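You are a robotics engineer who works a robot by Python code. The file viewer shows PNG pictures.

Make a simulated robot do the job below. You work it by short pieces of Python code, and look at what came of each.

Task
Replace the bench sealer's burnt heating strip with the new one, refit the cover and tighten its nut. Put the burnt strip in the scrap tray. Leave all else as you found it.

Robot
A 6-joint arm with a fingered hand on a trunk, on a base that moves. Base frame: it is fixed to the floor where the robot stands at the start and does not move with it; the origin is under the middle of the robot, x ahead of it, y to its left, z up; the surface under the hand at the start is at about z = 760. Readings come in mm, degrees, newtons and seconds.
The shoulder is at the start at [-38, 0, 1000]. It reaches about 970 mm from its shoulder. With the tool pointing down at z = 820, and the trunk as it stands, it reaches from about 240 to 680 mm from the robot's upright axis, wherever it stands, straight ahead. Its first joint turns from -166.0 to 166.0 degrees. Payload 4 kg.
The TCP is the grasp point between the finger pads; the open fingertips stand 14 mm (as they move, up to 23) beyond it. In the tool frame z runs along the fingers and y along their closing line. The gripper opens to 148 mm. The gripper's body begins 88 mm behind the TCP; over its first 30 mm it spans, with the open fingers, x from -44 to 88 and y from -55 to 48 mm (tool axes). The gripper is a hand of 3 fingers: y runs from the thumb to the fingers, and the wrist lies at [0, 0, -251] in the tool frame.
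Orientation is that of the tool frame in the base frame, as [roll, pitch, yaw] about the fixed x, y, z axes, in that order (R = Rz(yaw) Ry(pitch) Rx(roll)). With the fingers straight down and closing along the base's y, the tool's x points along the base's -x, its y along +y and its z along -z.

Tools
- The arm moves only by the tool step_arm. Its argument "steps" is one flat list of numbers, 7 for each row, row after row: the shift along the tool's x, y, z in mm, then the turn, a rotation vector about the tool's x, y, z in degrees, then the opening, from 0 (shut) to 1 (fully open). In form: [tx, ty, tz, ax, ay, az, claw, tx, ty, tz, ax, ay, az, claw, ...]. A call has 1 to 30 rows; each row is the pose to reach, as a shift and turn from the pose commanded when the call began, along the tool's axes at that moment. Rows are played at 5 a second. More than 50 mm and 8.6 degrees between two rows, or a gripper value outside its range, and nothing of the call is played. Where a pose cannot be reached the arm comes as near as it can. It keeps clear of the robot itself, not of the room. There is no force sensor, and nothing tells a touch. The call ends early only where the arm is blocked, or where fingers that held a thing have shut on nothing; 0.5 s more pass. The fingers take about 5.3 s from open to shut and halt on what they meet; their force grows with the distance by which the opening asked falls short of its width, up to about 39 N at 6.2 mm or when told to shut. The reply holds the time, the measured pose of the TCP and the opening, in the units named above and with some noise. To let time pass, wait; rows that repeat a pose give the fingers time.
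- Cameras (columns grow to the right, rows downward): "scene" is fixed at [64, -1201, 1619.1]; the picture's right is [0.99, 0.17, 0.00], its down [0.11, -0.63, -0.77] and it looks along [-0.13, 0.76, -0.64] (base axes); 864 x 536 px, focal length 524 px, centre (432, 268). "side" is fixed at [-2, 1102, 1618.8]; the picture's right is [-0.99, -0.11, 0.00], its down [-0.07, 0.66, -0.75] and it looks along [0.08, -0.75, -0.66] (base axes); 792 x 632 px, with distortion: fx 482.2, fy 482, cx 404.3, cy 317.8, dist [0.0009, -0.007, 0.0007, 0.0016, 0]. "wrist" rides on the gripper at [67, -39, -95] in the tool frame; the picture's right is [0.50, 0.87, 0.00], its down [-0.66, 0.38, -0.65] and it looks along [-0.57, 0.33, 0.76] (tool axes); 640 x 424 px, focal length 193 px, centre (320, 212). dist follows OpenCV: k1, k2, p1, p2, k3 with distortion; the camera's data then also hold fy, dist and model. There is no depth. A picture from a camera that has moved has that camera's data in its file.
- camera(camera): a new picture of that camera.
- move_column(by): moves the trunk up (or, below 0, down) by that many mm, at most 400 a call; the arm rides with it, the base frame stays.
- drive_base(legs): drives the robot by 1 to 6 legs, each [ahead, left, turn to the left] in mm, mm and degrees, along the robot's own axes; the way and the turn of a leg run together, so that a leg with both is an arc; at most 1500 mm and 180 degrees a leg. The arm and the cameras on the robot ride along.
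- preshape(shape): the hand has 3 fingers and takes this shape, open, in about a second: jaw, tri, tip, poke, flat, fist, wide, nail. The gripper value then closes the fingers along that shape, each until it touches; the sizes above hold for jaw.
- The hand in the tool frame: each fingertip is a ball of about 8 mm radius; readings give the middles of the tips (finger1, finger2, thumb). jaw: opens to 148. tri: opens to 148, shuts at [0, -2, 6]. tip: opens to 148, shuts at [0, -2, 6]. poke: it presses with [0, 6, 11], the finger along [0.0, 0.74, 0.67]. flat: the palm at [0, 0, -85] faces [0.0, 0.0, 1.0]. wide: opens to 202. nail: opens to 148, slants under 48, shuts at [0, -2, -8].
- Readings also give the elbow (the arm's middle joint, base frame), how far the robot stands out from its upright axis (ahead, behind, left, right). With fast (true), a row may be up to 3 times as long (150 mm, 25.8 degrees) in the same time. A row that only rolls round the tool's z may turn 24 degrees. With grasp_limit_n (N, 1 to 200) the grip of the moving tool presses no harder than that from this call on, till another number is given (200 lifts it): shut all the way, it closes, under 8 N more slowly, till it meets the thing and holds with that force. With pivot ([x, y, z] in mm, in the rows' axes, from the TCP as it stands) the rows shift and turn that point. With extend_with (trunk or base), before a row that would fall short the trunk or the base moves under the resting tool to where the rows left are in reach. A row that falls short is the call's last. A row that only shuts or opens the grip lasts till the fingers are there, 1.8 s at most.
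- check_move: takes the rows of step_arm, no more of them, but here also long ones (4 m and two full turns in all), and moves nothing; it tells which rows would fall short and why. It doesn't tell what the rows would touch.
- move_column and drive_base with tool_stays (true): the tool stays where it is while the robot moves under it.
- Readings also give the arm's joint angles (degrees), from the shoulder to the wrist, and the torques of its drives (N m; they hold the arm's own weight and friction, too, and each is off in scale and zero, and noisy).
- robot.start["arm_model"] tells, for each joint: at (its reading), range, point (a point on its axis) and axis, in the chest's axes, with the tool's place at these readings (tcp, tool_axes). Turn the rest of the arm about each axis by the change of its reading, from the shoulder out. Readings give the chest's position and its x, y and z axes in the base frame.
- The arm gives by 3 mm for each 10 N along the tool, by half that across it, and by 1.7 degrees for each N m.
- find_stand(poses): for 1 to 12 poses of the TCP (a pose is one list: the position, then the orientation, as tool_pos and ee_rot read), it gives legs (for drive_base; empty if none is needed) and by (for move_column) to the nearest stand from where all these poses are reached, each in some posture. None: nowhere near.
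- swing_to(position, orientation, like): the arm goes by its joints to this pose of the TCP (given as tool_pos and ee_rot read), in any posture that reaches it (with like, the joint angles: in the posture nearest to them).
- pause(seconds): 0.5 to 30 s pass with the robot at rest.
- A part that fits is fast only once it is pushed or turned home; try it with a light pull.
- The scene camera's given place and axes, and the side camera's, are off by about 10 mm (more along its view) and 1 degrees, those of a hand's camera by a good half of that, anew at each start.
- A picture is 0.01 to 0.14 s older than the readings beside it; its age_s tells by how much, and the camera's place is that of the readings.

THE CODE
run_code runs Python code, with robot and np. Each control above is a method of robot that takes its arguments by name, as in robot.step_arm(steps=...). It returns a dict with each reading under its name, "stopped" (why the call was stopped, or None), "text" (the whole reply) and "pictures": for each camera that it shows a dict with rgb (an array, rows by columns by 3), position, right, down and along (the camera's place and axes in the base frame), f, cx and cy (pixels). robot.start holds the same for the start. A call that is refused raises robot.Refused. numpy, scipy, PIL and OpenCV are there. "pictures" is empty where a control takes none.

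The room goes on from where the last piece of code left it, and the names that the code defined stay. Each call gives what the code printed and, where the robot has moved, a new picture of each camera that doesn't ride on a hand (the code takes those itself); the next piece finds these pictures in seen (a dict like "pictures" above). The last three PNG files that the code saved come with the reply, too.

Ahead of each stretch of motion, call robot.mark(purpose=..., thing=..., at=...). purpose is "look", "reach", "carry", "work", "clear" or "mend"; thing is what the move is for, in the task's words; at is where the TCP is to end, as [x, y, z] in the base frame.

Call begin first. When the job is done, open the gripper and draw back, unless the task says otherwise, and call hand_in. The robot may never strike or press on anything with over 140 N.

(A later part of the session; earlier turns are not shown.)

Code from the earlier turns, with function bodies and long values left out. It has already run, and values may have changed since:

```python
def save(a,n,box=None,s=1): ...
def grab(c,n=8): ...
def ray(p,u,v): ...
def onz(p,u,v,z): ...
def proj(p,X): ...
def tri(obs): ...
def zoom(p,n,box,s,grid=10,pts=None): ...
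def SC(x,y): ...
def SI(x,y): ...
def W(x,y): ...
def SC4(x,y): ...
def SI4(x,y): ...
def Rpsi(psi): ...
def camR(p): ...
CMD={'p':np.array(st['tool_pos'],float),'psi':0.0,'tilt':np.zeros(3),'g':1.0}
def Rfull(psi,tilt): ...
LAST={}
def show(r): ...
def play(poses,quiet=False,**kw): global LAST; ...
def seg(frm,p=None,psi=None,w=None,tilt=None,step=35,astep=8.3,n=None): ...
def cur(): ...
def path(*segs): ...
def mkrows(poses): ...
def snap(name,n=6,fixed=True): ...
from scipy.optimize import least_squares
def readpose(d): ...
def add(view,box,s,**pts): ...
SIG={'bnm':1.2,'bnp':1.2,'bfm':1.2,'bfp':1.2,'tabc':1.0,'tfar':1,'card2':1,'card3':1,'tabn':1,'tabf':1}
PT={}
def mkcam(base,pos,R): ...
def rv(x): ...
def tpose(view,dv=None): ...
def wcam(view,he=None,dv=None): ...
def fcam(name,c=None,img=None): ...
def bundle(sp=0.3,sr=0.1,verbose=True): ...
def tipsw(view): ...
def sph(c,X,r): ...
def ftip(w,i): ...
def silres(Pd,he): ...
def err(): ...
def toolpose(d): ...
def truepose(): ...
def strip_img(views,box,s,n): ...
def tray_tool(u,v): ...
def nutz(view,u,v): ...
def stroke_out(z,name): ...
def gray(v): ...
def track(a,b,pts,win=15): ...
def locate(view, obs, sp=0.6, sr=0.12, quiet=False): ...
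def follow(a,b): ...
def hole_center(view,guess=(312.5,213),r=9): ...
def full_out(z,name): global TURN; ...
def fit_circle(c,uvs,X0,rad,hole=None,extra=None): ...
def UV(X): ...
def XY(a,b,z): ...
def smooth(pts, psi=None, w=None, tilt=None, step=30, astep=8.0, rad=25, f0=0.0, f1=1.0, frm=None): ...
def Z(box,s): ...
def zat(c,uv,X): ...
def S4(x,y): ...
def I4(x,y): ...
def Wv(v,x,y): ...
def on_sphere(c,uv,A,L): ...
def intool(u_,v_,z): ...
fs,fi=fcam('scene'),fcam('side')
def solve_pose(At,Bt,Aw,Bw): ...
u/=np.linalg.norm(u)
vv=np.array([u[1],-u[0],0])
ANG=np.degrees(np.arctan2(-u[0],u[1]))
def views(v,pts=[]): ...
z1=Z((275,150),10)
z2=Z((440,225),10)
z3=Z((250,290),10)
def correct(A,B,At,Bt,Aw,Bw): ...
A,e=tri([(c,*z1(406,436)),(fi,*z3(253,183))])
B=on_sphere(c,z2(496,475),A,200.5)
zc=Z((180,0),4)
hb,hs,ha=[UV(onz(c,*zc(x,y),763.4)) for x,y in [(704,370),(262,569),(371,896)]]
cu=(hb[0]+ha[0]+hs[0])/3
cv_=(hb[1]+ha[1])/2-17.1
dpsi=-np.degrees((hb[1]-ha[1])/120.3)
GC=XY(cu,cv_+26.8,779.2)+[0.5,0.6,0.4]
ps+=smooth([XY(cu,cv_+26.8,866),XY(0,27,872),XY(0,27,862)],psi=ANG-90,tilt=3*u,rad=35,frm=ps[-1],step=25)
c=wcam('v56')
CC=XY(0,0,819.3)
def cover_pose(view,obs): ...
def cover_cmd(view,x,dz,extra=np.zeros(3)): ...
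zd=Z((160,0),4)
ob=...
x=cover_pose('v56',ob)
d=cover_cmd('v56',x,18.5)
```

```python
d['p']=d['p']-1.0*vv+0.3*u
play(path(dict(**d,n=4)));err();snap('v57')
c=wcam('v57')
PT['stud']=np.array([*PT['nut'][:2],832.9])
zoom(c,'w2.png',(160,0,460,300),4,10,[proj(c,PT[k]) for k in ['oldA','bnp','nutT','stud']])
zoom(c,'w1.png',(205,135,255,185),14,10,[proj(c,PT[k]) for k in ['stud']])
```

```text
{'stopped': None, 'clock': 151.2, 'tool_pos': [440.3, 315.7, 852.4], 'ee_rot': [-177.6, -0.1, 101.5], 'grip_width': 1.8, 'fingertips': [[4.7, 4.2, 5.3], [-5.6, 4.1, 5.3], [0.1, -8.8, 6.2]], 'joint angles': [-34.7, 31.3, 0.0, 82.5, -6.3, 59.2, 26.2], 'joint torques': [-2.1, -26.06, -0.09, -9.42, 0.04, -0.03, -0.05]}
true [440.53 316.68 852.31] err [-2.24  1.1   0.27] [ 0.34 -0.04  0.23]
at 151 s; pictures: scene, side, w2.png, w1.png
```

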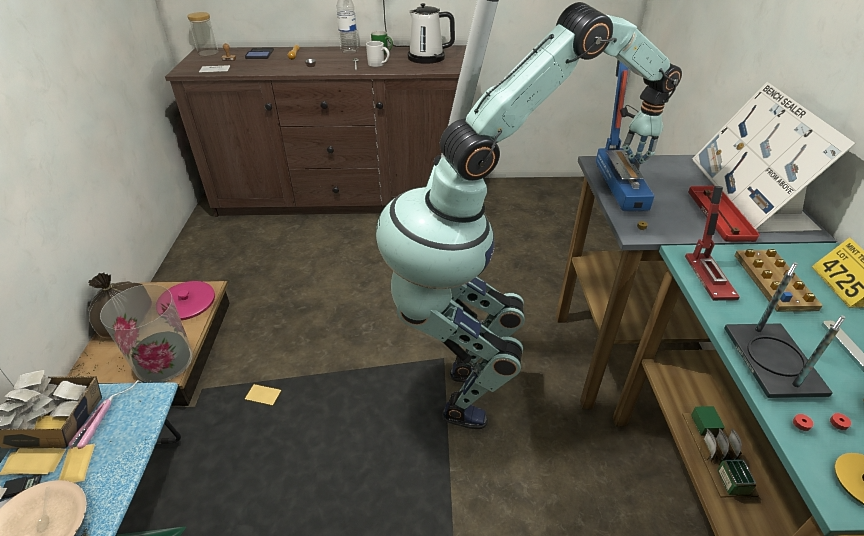

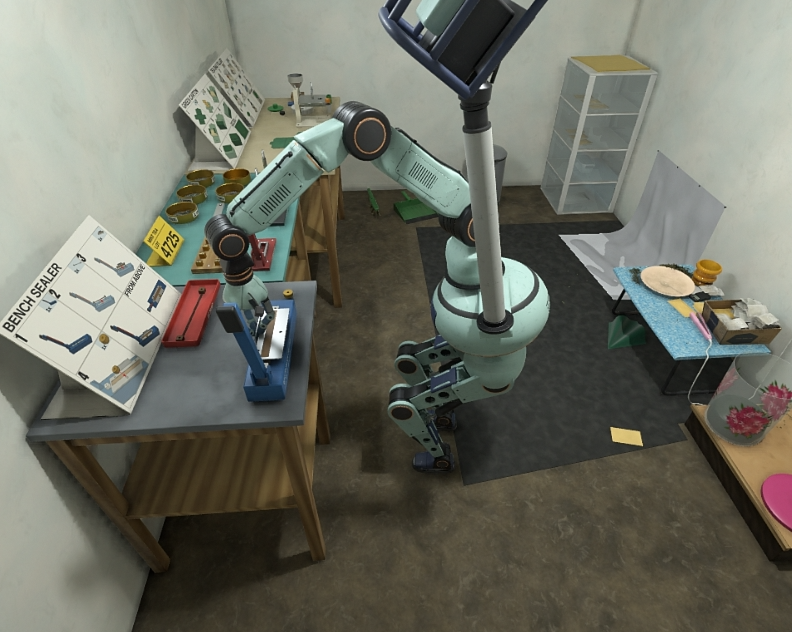

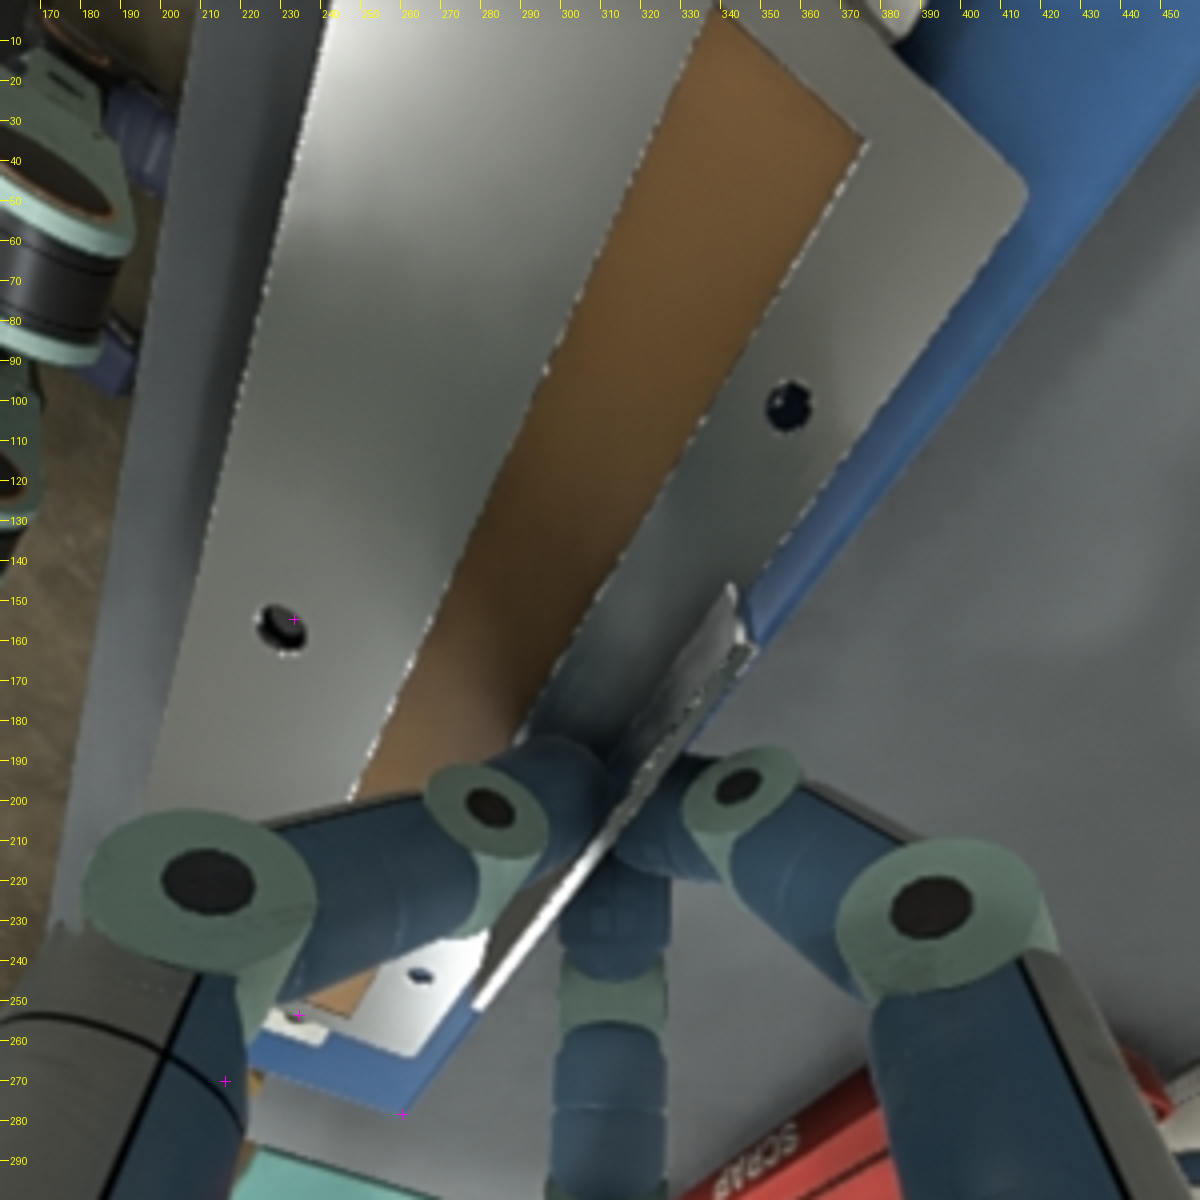

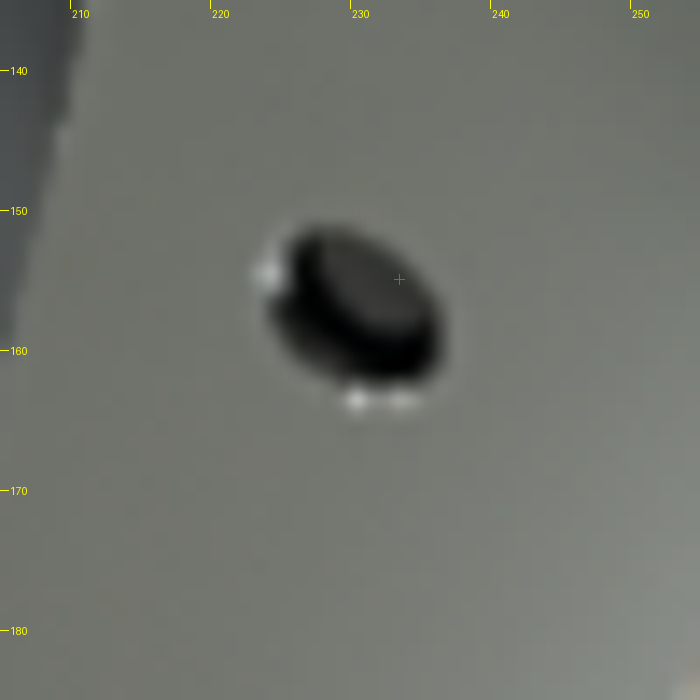

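```python
SIG['stud']=0.8
locate('v57',[('oldA',*zd(296,1017)),('bnp',*zd(403,1114)),('stud',232.4,154.2)])
x=cover_pose('v57',ob)
```

```text
v57 dv [ 0.44  0.02 -0.39  0.04 -0.    0.  ] tcp [440.96 316.71 851.92] res {'oldA': [0.1, -0.3], 'bnp': [-0.6, 0.3], 'stud': [0.1, 0.6]}
cover shift u,v,z [ 0.61  0.25 17.71] rot about u,v,z [0.05 0.31 0.08] res 1.4
{'hS': [0.57, 0.25, 17.73], 'hA': [0.64, 0.34, 17.37], 'hB': [0.64, 0.17, 18.03]}
at 151 s; pictures: none, as the robot has not moved
```

```python
play(path(dict(p=CMD['p']-0.3*u-0.3*vv+[0,0,-9.5],n=6)));err();snap('v58')
c=wcam('v58')
PT['hBt']=np.array([*PT['hB'][:2],822.7])
zoom(c,'w2.png',(160,0,460,300),4,10,[proj(c,PT[k]) for k in ['oldA','bnp','stud','hBt']])
zoom(c,'w1.png',(335,75,385,125),14,10,[proj(c,PT[k]) for k in ['hBt']])
```

```text
{'stopped': None, 'clock': 152.6, 'tool_pos': [441.4, 316.4, 842.5], 'ee_rot': [-177.7, -0.1, 101.5], 'grip_width': 1.8, 'fingertips': [[4.7, 4.2, 5.3], [-5.6, 4.1, 5.3], [0.1, -8.8, 6.2]], 'joint angles': [-34.5, 31.9, 0.0, 82.8, -6.3, 58.2, 26.1], 'joint torques': [-1.43, -26.03, -0.43, -9.29, -0.04, -0.29, -0.04]}
true [441.52 315.64 842.61] err [-1.01  0.41  0.07] [ 0.3  -0.09  0.22]
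at 153 s; pictures: scene, side, w2.png, w1.png
```

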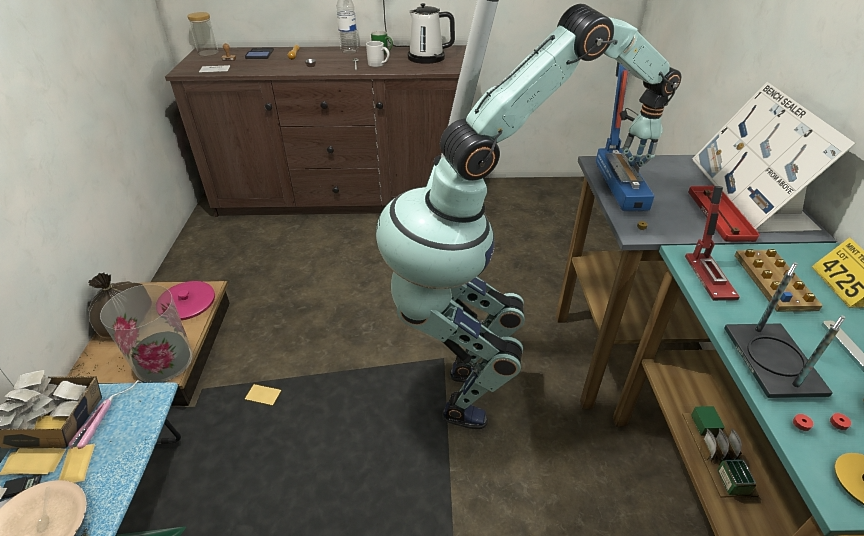

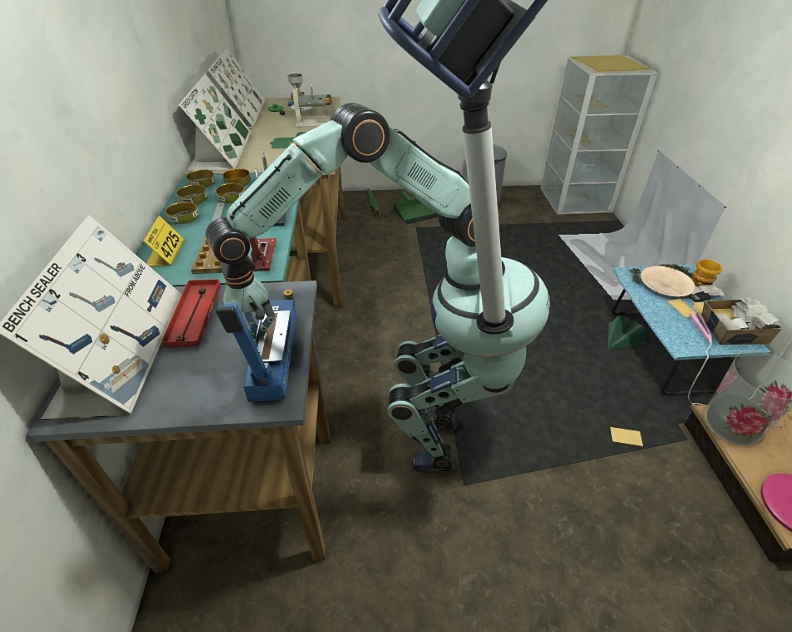

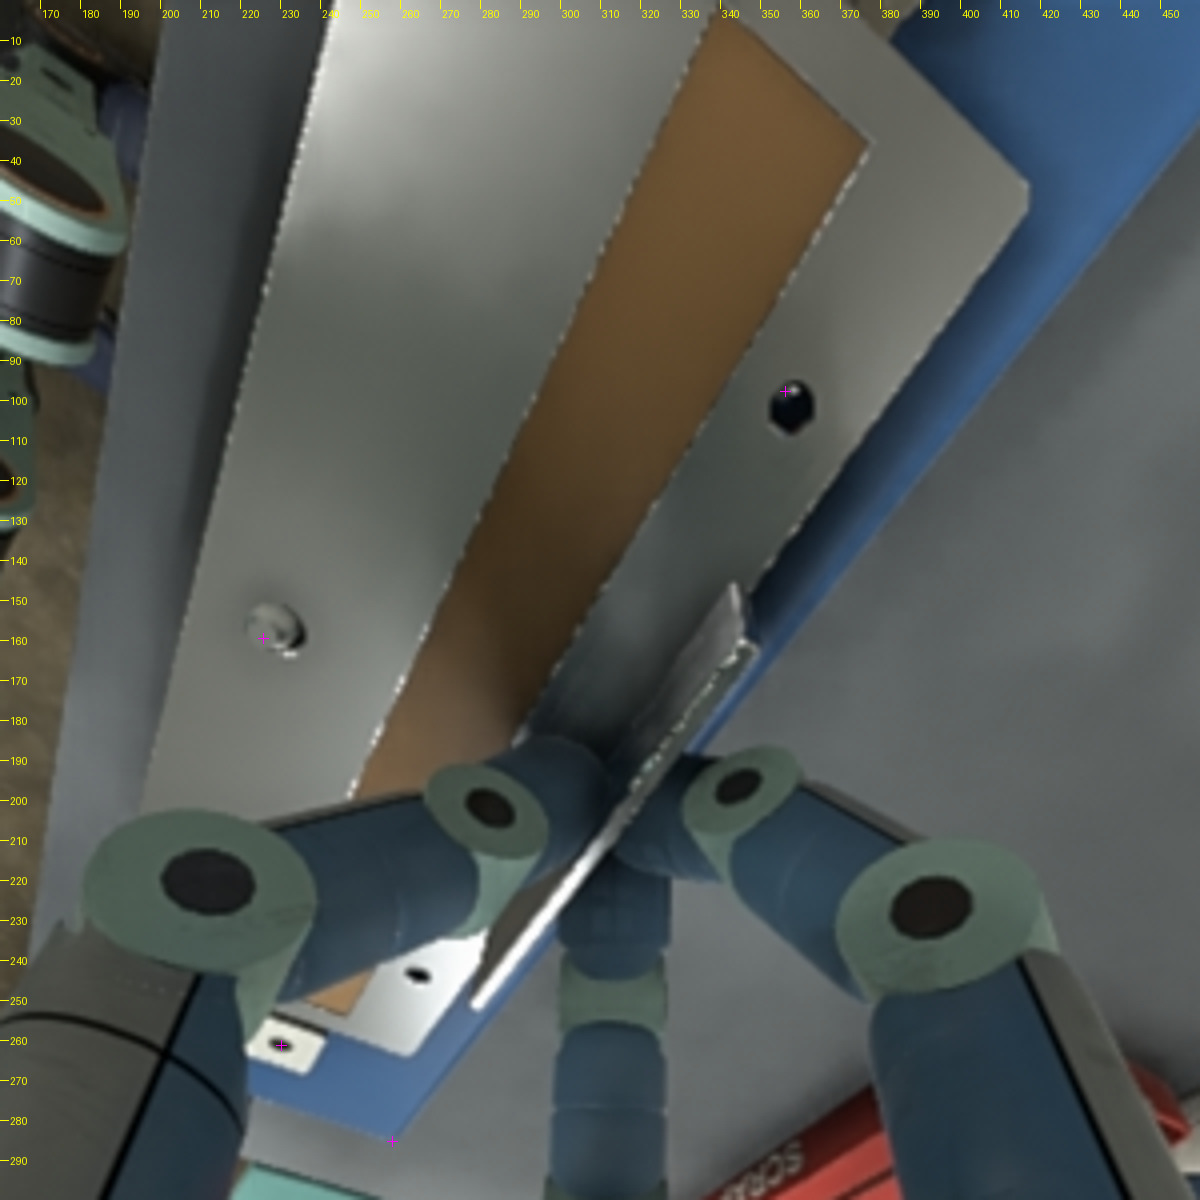

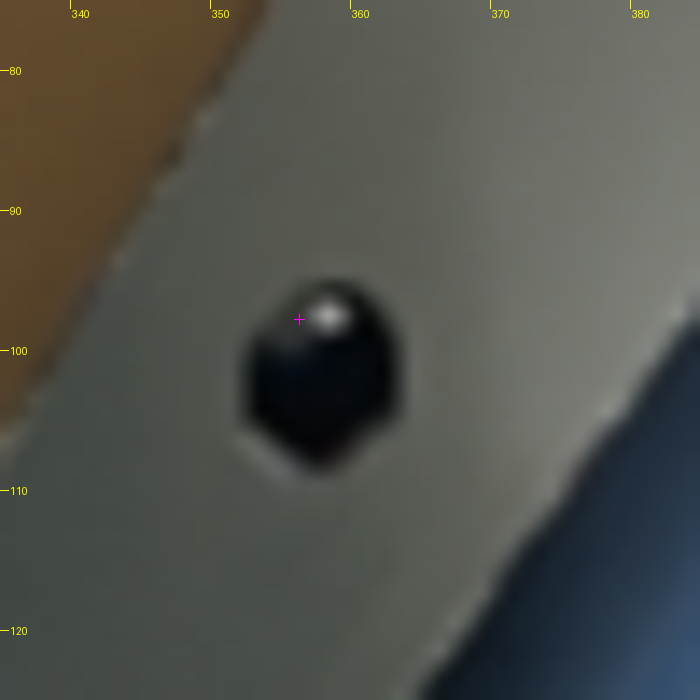

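```python
SIG['hBt']=0.8
locate('v58',[('oldA',*zd(281,1045)),('bnp',*zd(393,1139)),('stud',*zd(264,636)),('hBt',355.4,96.6)])
ob=[('hB',*zd(792,407)),('hS',*zd(280,628)),('hA',*zd(417,975)),('tfp',*zd(872,144)),('tfm',*zd(717,5)),('tnp',*zd(346,1017)),('cnp',*zd(410,1057)),('cfp',*zd(1037,193)),('tabn',*zd(476,1008))]
x=cover_pose('v58',ob)
d=cover_cmd('v58',x,7.3);print(d)
```

```text
v58 dv [ 0.26 -0.11  0.16  0.02 -0.   -0.06] tcp [441.78 315.53 842.77] res {'oldA': [-0.1, -0.2], 'bnp': [-0.2, 0.4], 'stud': [-0.4, 0.1], 'hBt': [0.6, 0.5]}
cover shift u,v,z [-0.56  0.72  8.81] rot about u,v,z [ 0.66  0.3  -0.35] res 0.9
{'hS': [-0.39, 0.72, 9.11], 'hA': [-0.66, 0.35, 8.3], 'hB': [-0.67, 1.09, 8.92]}
delta [-1.04  0.62 -1.2 ] [-0.17 -0.7   0.35]
{'p': array([441.49, 315.85, 841.34]), 'psi': np.float64(-78.42450067907888), 'tilt': array([-0.82,  1.71,  0.  ])}
at 153 s; pictures: none, as the robot has not moved
```

```python
p1=CMD['p']+0.35*u-0.8*vv
play(path(dict(p=p1+[0,0,-1.2],psi=CMD['psi']+0.35,tilt=CMD['tilt']-0.4*u,n=2),dict(p=p1+[0,0,-9.3],n=6)));err();snap('v59')
c=wcam('v59')
zoom(c,'w2.png',(160,0,460,300),4,10,[proj(c,PT[k]) for k in ['oldA','bnp','stud','hB','hA','tfp','cfp','cnp']])
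zoom(c,'w1.png',(335,75,385,125),14,10,[proj(c,PT[k]) for k in ['hBt']])
```

```text
{'stopped': None, 'clock': 154.4, 'tool_pos': [440.4, 315.0, 833.7], 'ee_rot': [-177.6, -0.2, 101.4], 'grip_width': 1.8, 'fingertips': [[4.7, 4.2, 5.3], [-5.6, 4.1, 5.3], [0.1, -8.8, 6.2]], 'joint angles': [-34.4, 32.5, 0.0, 83.4, -6.5, 57.0, 26.2], 'joint torques': [-1.39, -23.97, 0.08, -8.19, 0.05, -0.27, -0.12]}
true [440.41 315.31 834.06] err [-1.27 -0.12  0.81] [ 0.21  0.36 -0.19]
at 154 s; pictures: scene, side, w2.png, w1.png
```

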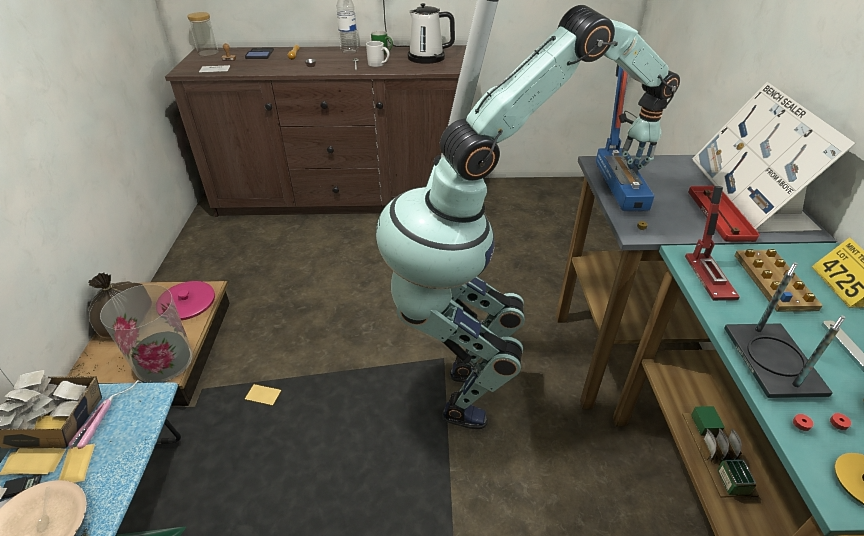

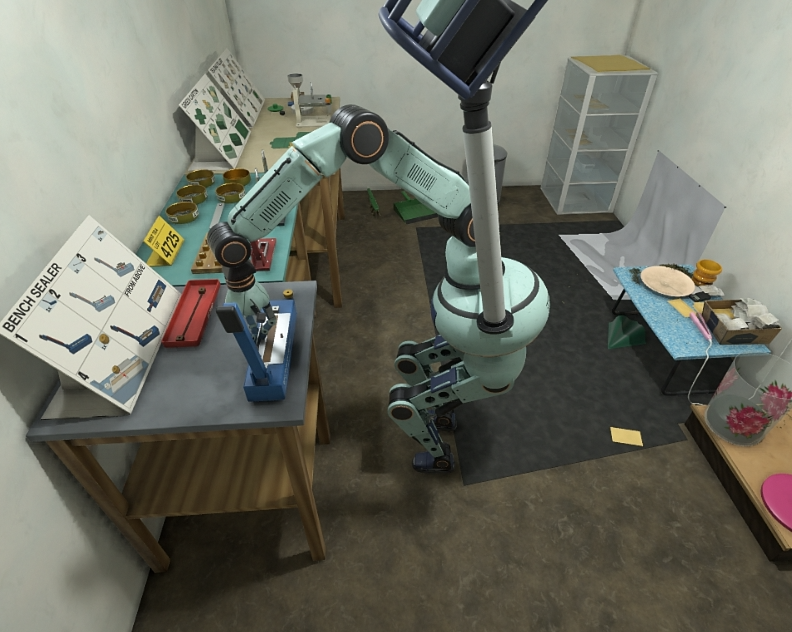

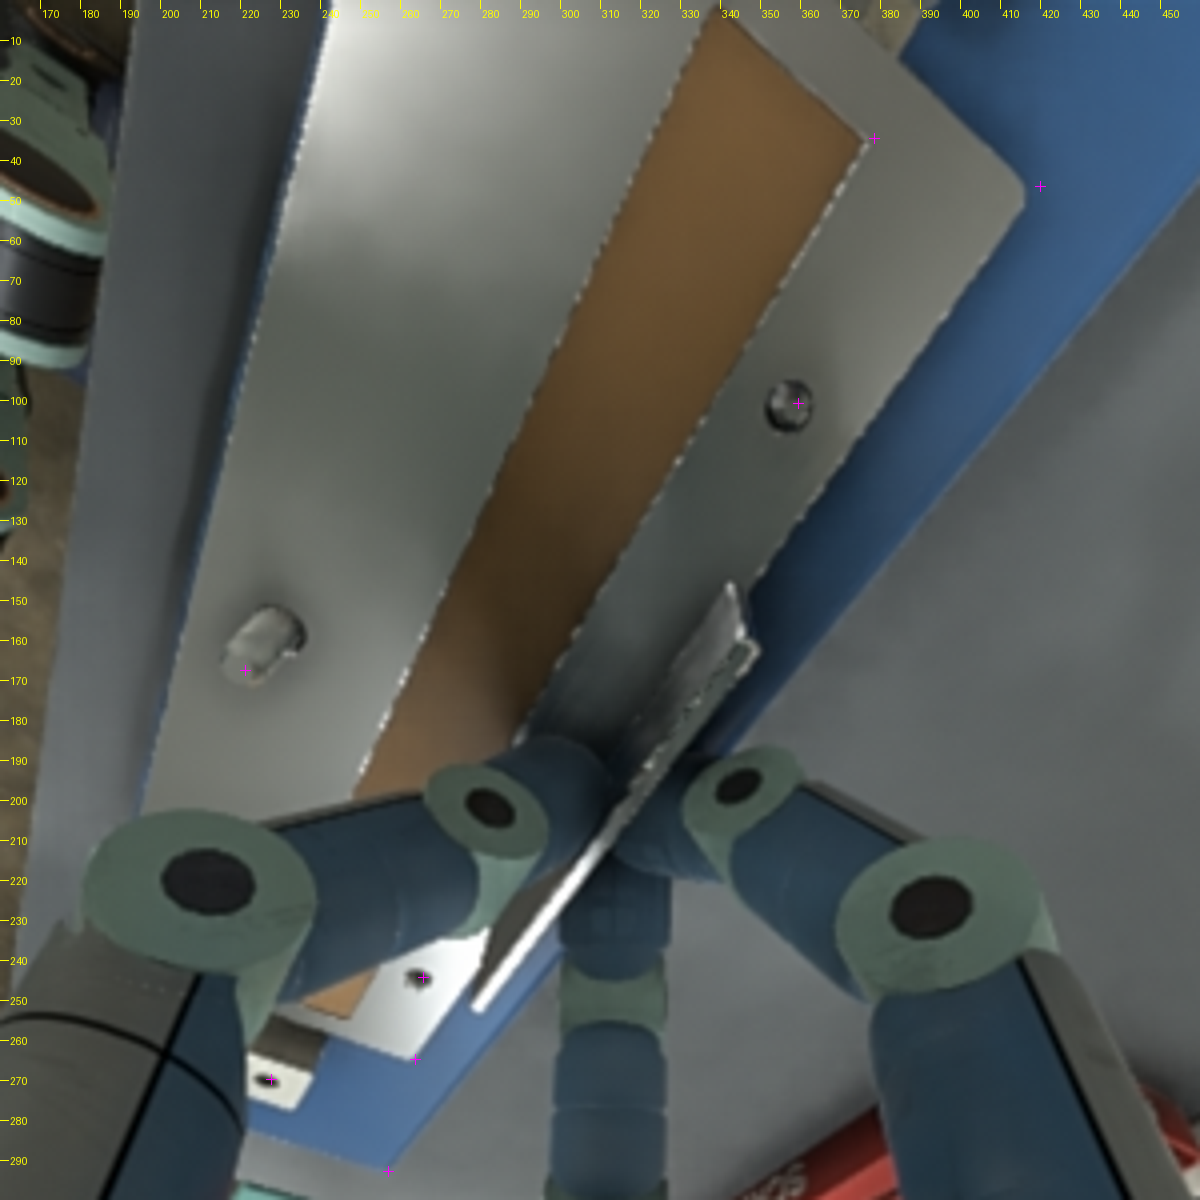

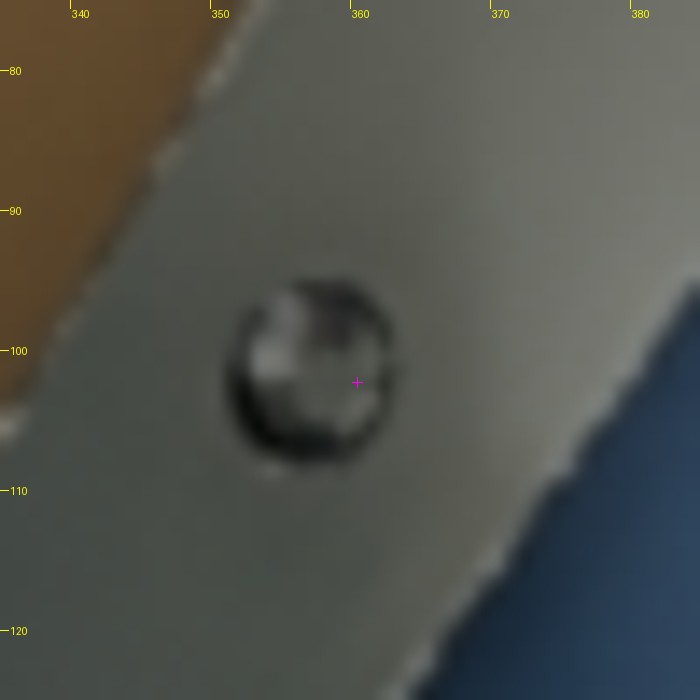

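```python
robot.mark(purpose='clear',thing='cover',at=XY(0,27,862).tolist())
play(path(dict(w=28,n=1),dict(p=XY(0,27,862),tilt=[0,0,0],n=3)),quiet=True);snap('v60',fixed=False)
N=PT['nutT'];GNUT=np.array([N[0]+0.4,N[1]+0.2,775.6])
robot.mark(purpose='reach',thing='nut',at=GNUT.tolist())
play(smooth([XY(-20,24,876),[*GNUT[:2],876],[*GNUT[:2],798]],psi=10,w=42,rad=45,f1=0.85));err();snap('v61',fixed=False)
c=wcam('v60')
zoom(c,'w2.png',(160,0,460,300),4,10,[proj(c,PT[k]) for k in ['oldA','bnp','stud','hB','hA','tfp','cfp','cnp']])
c=wcam('v61')
zoom(c,'w1.png',(230,130,400,260),7,10,[proj(c,N)])
print(onz(c,*hole_center('v61',proj(c,N)),N[2]),N)
```

```text
{'stopped': None, 'clock': 159.7, 'tool_pos': [446.4, 80.2, 799.4], 'ee_rot': [179.9, 0.0, -169.9], 'grip_width': 40.9, 'fingertips': [[24.7, 15.4, 6.0], [-25.9, 14.3, 5.2], [-0.4, -28.8, 6.4]], 'joint angles': [-9.7, 22.7, 0.0, 106.3, -2.9, 39.9, -88.3], 'joint torques': [-0.22, -22.62, -0.28, -7.45, -0.02, -0.22, -0.05]}
true [446.93  80.23 798.6 ] err [-0.94  0.1   0.6 ] [ 0.03 -0.    0.07]
[447.84  80.41 776.7 ] [447.47  79.93 776.7 ]
at 160 s; pictures: scene, side, w2.png, w1.png
```

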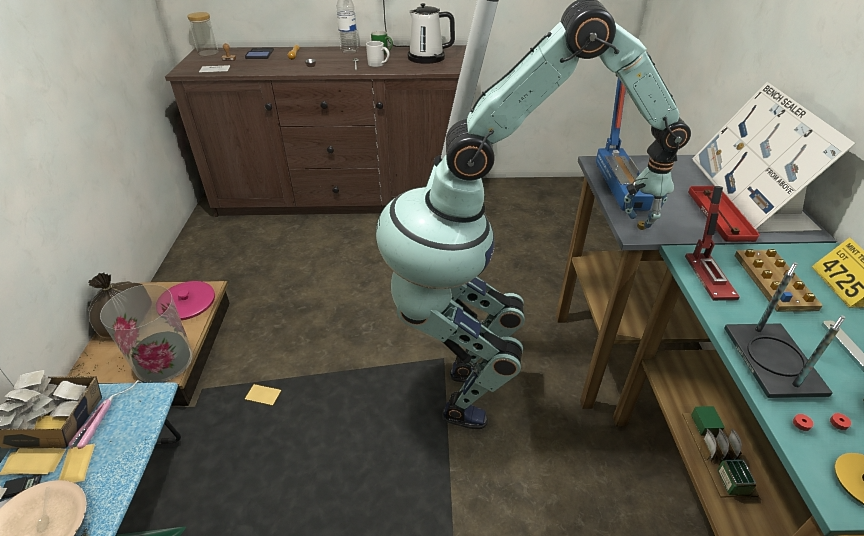

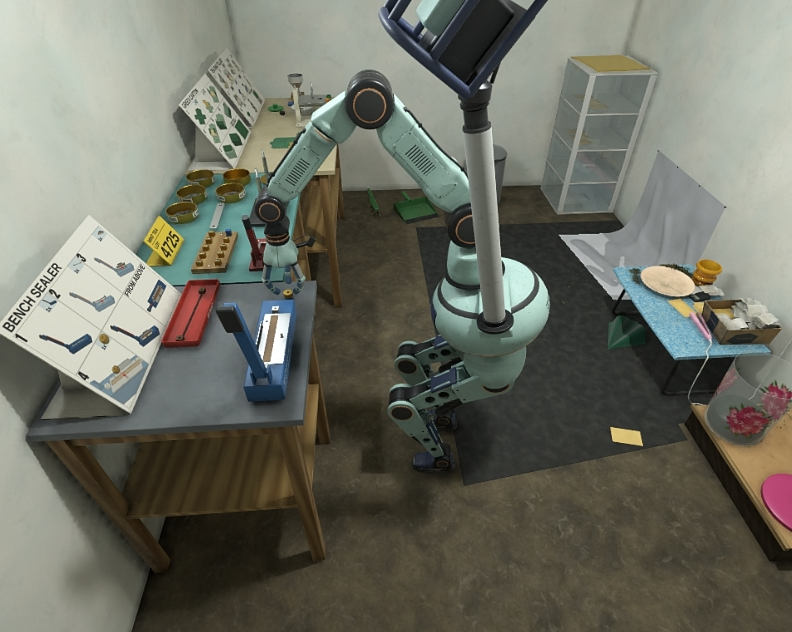

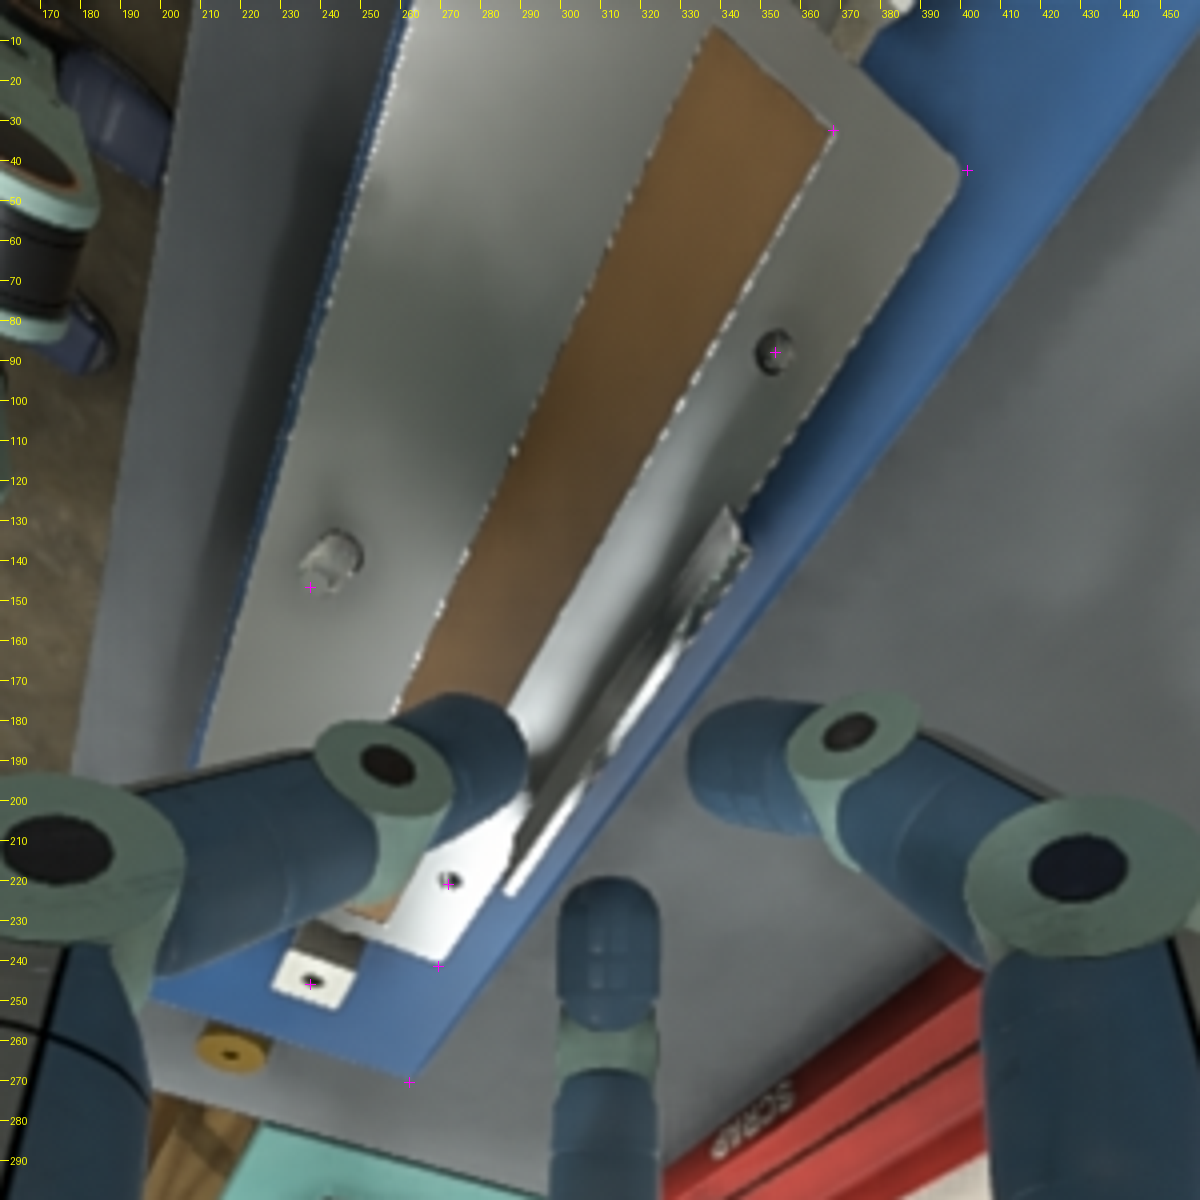

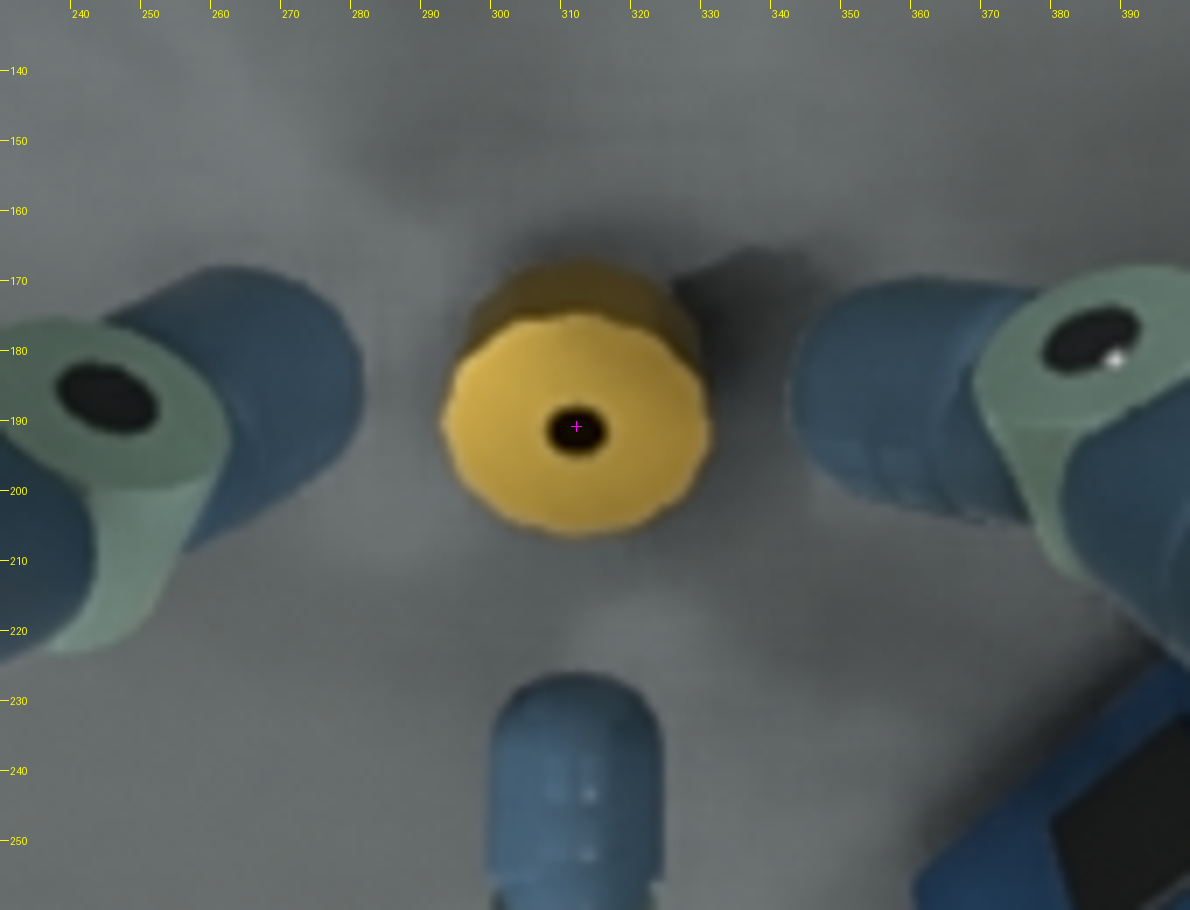

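```python
play(path(dict(p=GNUT+[0.4,0,-0.3],step=8),dict(w=0,n=1),dict(n=1)),grasp_limit_n=8);err();snap('v62',fixed=False)
assert 19<LAST['grip_width']<27
S=np.array([388.5,304.8,0])
robot.mark(purpose='carry',thing='nut',at=[388.1,304.2,839])
ps=path(dict(p=CMD['p']+[0,0,12],step=6))
ps+=smooth([[*GNUT[:2],872],S+[0,0,872],S+[0,0,856]],psi=120,rad=40,frm=ps[-1],f0=0.15,f1=1.0)
t=robot.check_move(steps=mkrows(ps))['text'];print(t);assert 'every row' in t
play(ps);err();snap('v63')
strip_img(['v22','v62','v63'],(280,160,345,240),7,'w3.png')
c=wcam('v63')
zoom(c,'w1.png',(180,0,530,260),4,10,[proj(c,PT[k]) for k in ['oldA','stud','hS','hB','hA','tnp','tnm','cnm']])
```

```text
{'stopped': None, 'clock': 162.2, 'tool_pos': [447.1, 79.4, 773.0], 'ee_rot': [179.9, 0.1, -170.0], 'grip_width': 21.9, 'fingertips': [[15.8, 9.3, 6.0], [-15.9, 8.8, 5.9], [-0.4, -18.7, 5.5]], 'joint angles': [-9.6, 25.3, 0.0, 106.7, -3.0, 36.8, -88.2], 'joint torques': [-0.42, -20.76, -0.51, -7.01, -0.18, 0.21, -0.05]}
true [446.97  79.67 773.94] err [-1.3  -0.46 -1.36] [ 0.1  -0.04  0.02]
every row is in reach
fingertips at the last pose, as now bent (base frame): [[388.0, 286.0, 850.0], [372.0, 314.0, 850.0], [404.0, 313.0, 851.0]]
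{'stopped': None, 'clock': 166.5, 'tool_pos': [387.9, 304.0, 853.7], 'ee_rot': [179.9, 0.1, -60.2], 'grip_width': 21.4, 'fingertips': [[15.8, 9.3, 6.0], [-15.9, 8.8, 5.9], [-0.4, -18.7, 5.5]], 'joint angles': [-37.5, 23.4, 0.0, 97.1, -8.9, 50.9, -167.3], 'joint torques': [-1.26, -23.15, -0.66, -8.72, 0.17, -0.3, -0.01]}
true [388.48 304.21 853.91] err [-0.02 -0.59 -2.09] [-0.01  0.06 -0.17]
at 166 s; pictures: scene, side, w3.png, w1.png
```

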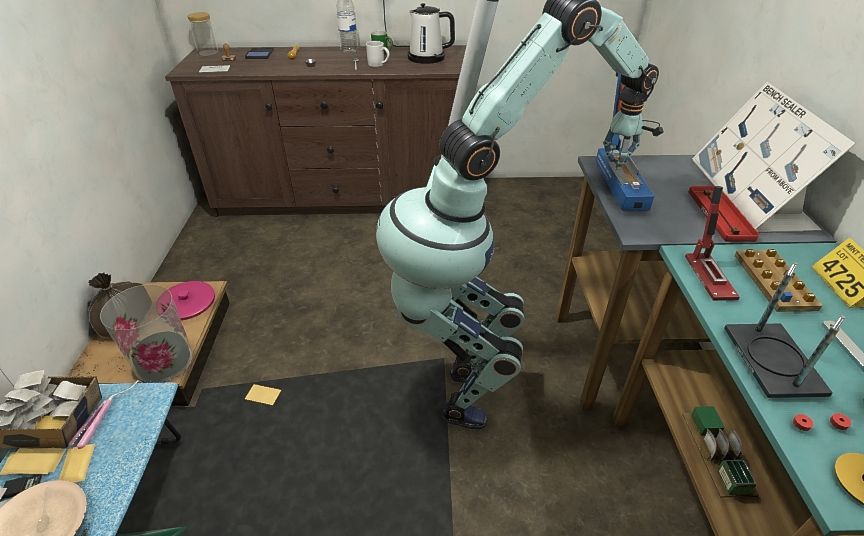

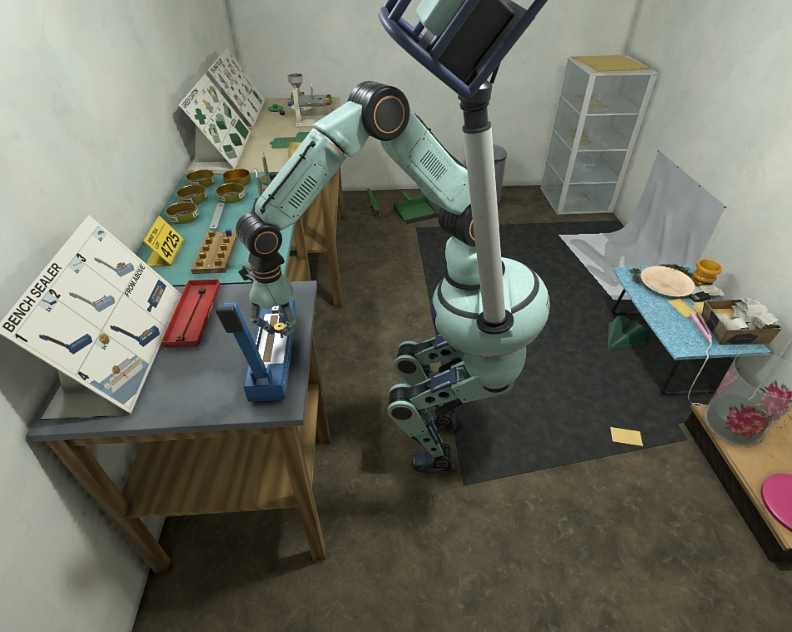

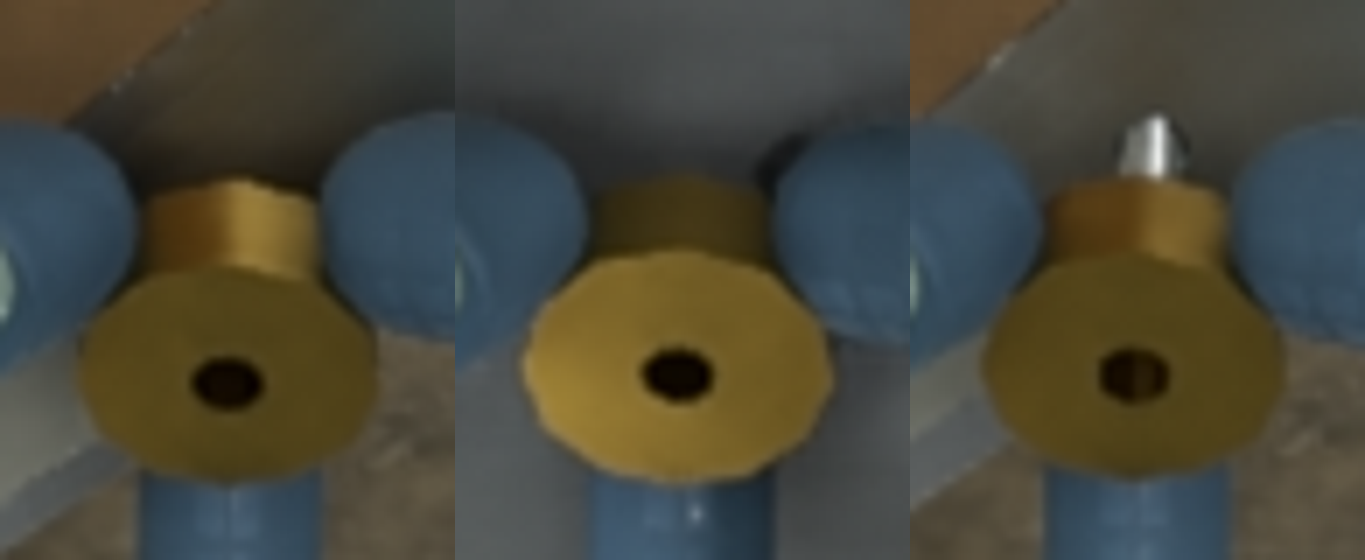

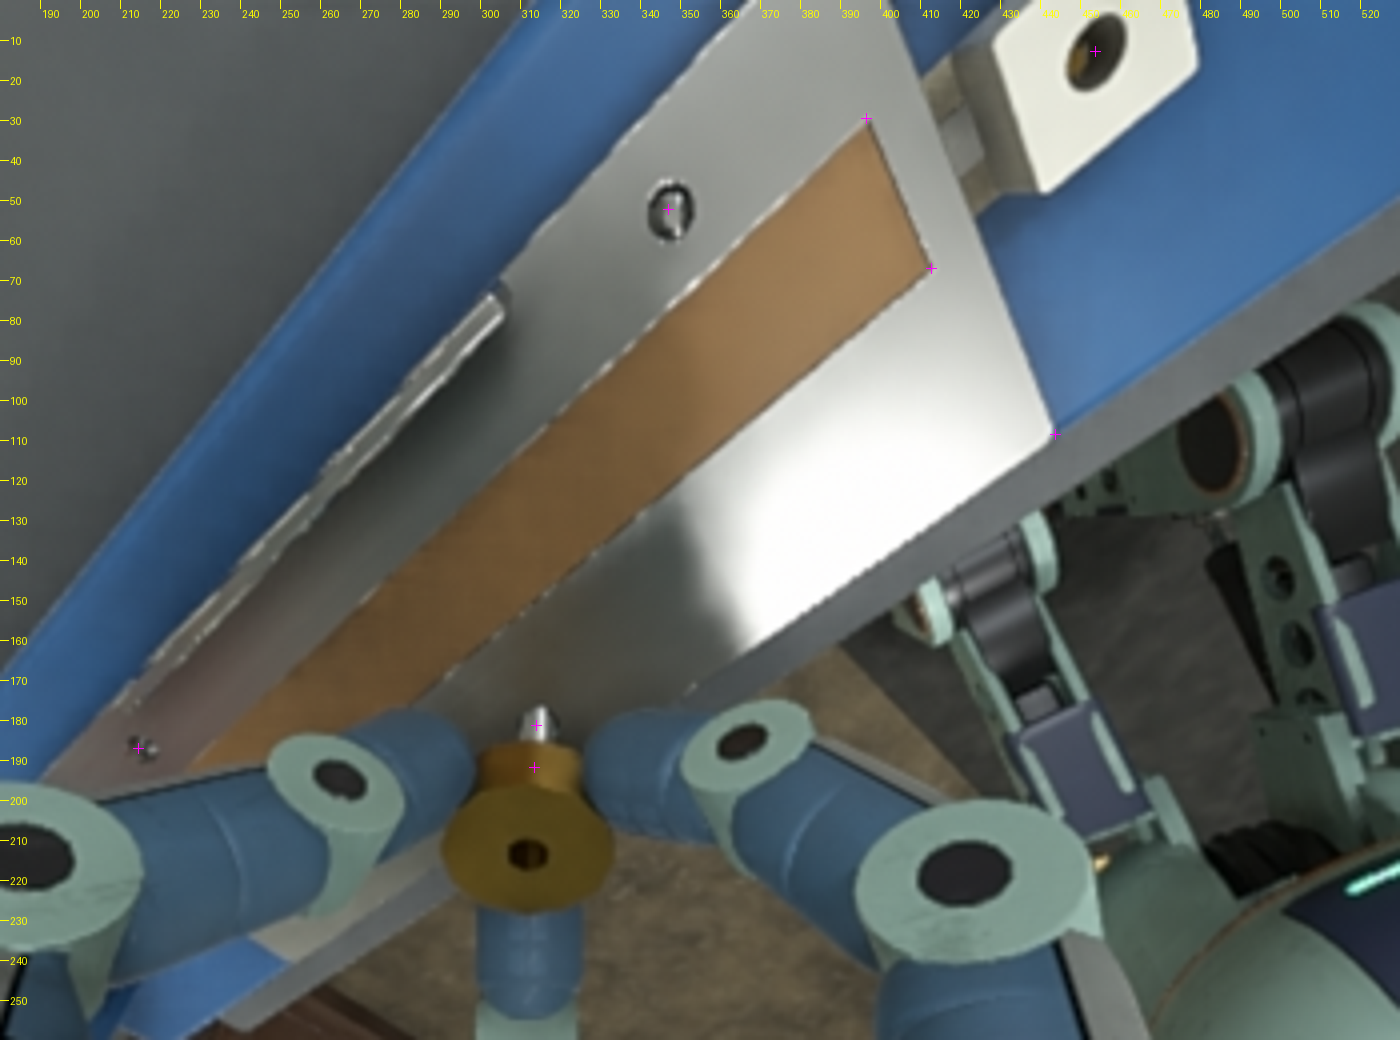

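```python
ze=Z((180,0),4)
locate('v63',[('hA',*ze(670,210)),('tnp',*ze(868,120)),('tnm',*ze(932,269)),('cnm',*ze(1056,433)),('oldA',*ze(1096,52)),('hS',*ze(538,725)),('hB',*ze(142,748))])
print(nutz('v63',*hole_center('v63')))
play(path(dict(p=[388.4,304.8,842],step=2.5)));e,a=err()
if e[2]<0.9:
    play(path(dict(p=[388.4,304.8,837],step=1.7)));e,a=err()
snap('v64');follow('v16','v64');print(nutz('v64',*hole_center('v64')))
strip_img(['v20','v63','v64'],(280,160,345,240),7,'w3.png')
```

```text
v63 dv [ 0.18  0.18  0.29 -0.   -0.01 -0.02] tcp [388.66 304.39 854.2 ] res {'hA': [0.1, -0.0], 'tnp': [-0.1, -0.1], 'tnm': [0.1, -0.1], 'cnm': [0.1, 0.2], 'oldA': [-0.0, 0.0], 'hS': [-0.0, -0.1], 'hB': [-0.2, 0.1]}
[388.38 304.7  855.59]
{'stopped': None, 'clock': 168.2, 'tool_pos': [388.8, 306.3, 846.0], 'ee_rot': [-179.8, 0.0, -59.8], 'grip_width': 21.8, 'fingertips': [[14.9, 8.2, 4.7], [-16.1, 8.3, 6.2], [0.1, -18.9, 5.7]], 'joint angles': [-37.4, 24.2, 0.0, 97.4, -9.0, 49.6, -167.5], 'joint torques': [-1.42, -15.21, -0.29, -5.43, -0.34, 0.07, -0.02]}
true [388.83 305.79 846.14] err [0.43 0.99 4.14] [ 0.11 -0.17  0.22]
v64 dv [ 0.05 -0.31 -0.54  0.02 -0.    0.02] tcp [388.88 305.49 845.6 ] res {'tnp': [-0.1, 0.3], 'tnm': [-0.2, 0.3], 'cnm': [0.1, -0.3], 'hA': [0.4, -0.7], 'tabn': [0.3, 0.5]}
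[389.91 306.92 849.2 ]
at 168 s; pictures: scene, side, w3.png
```

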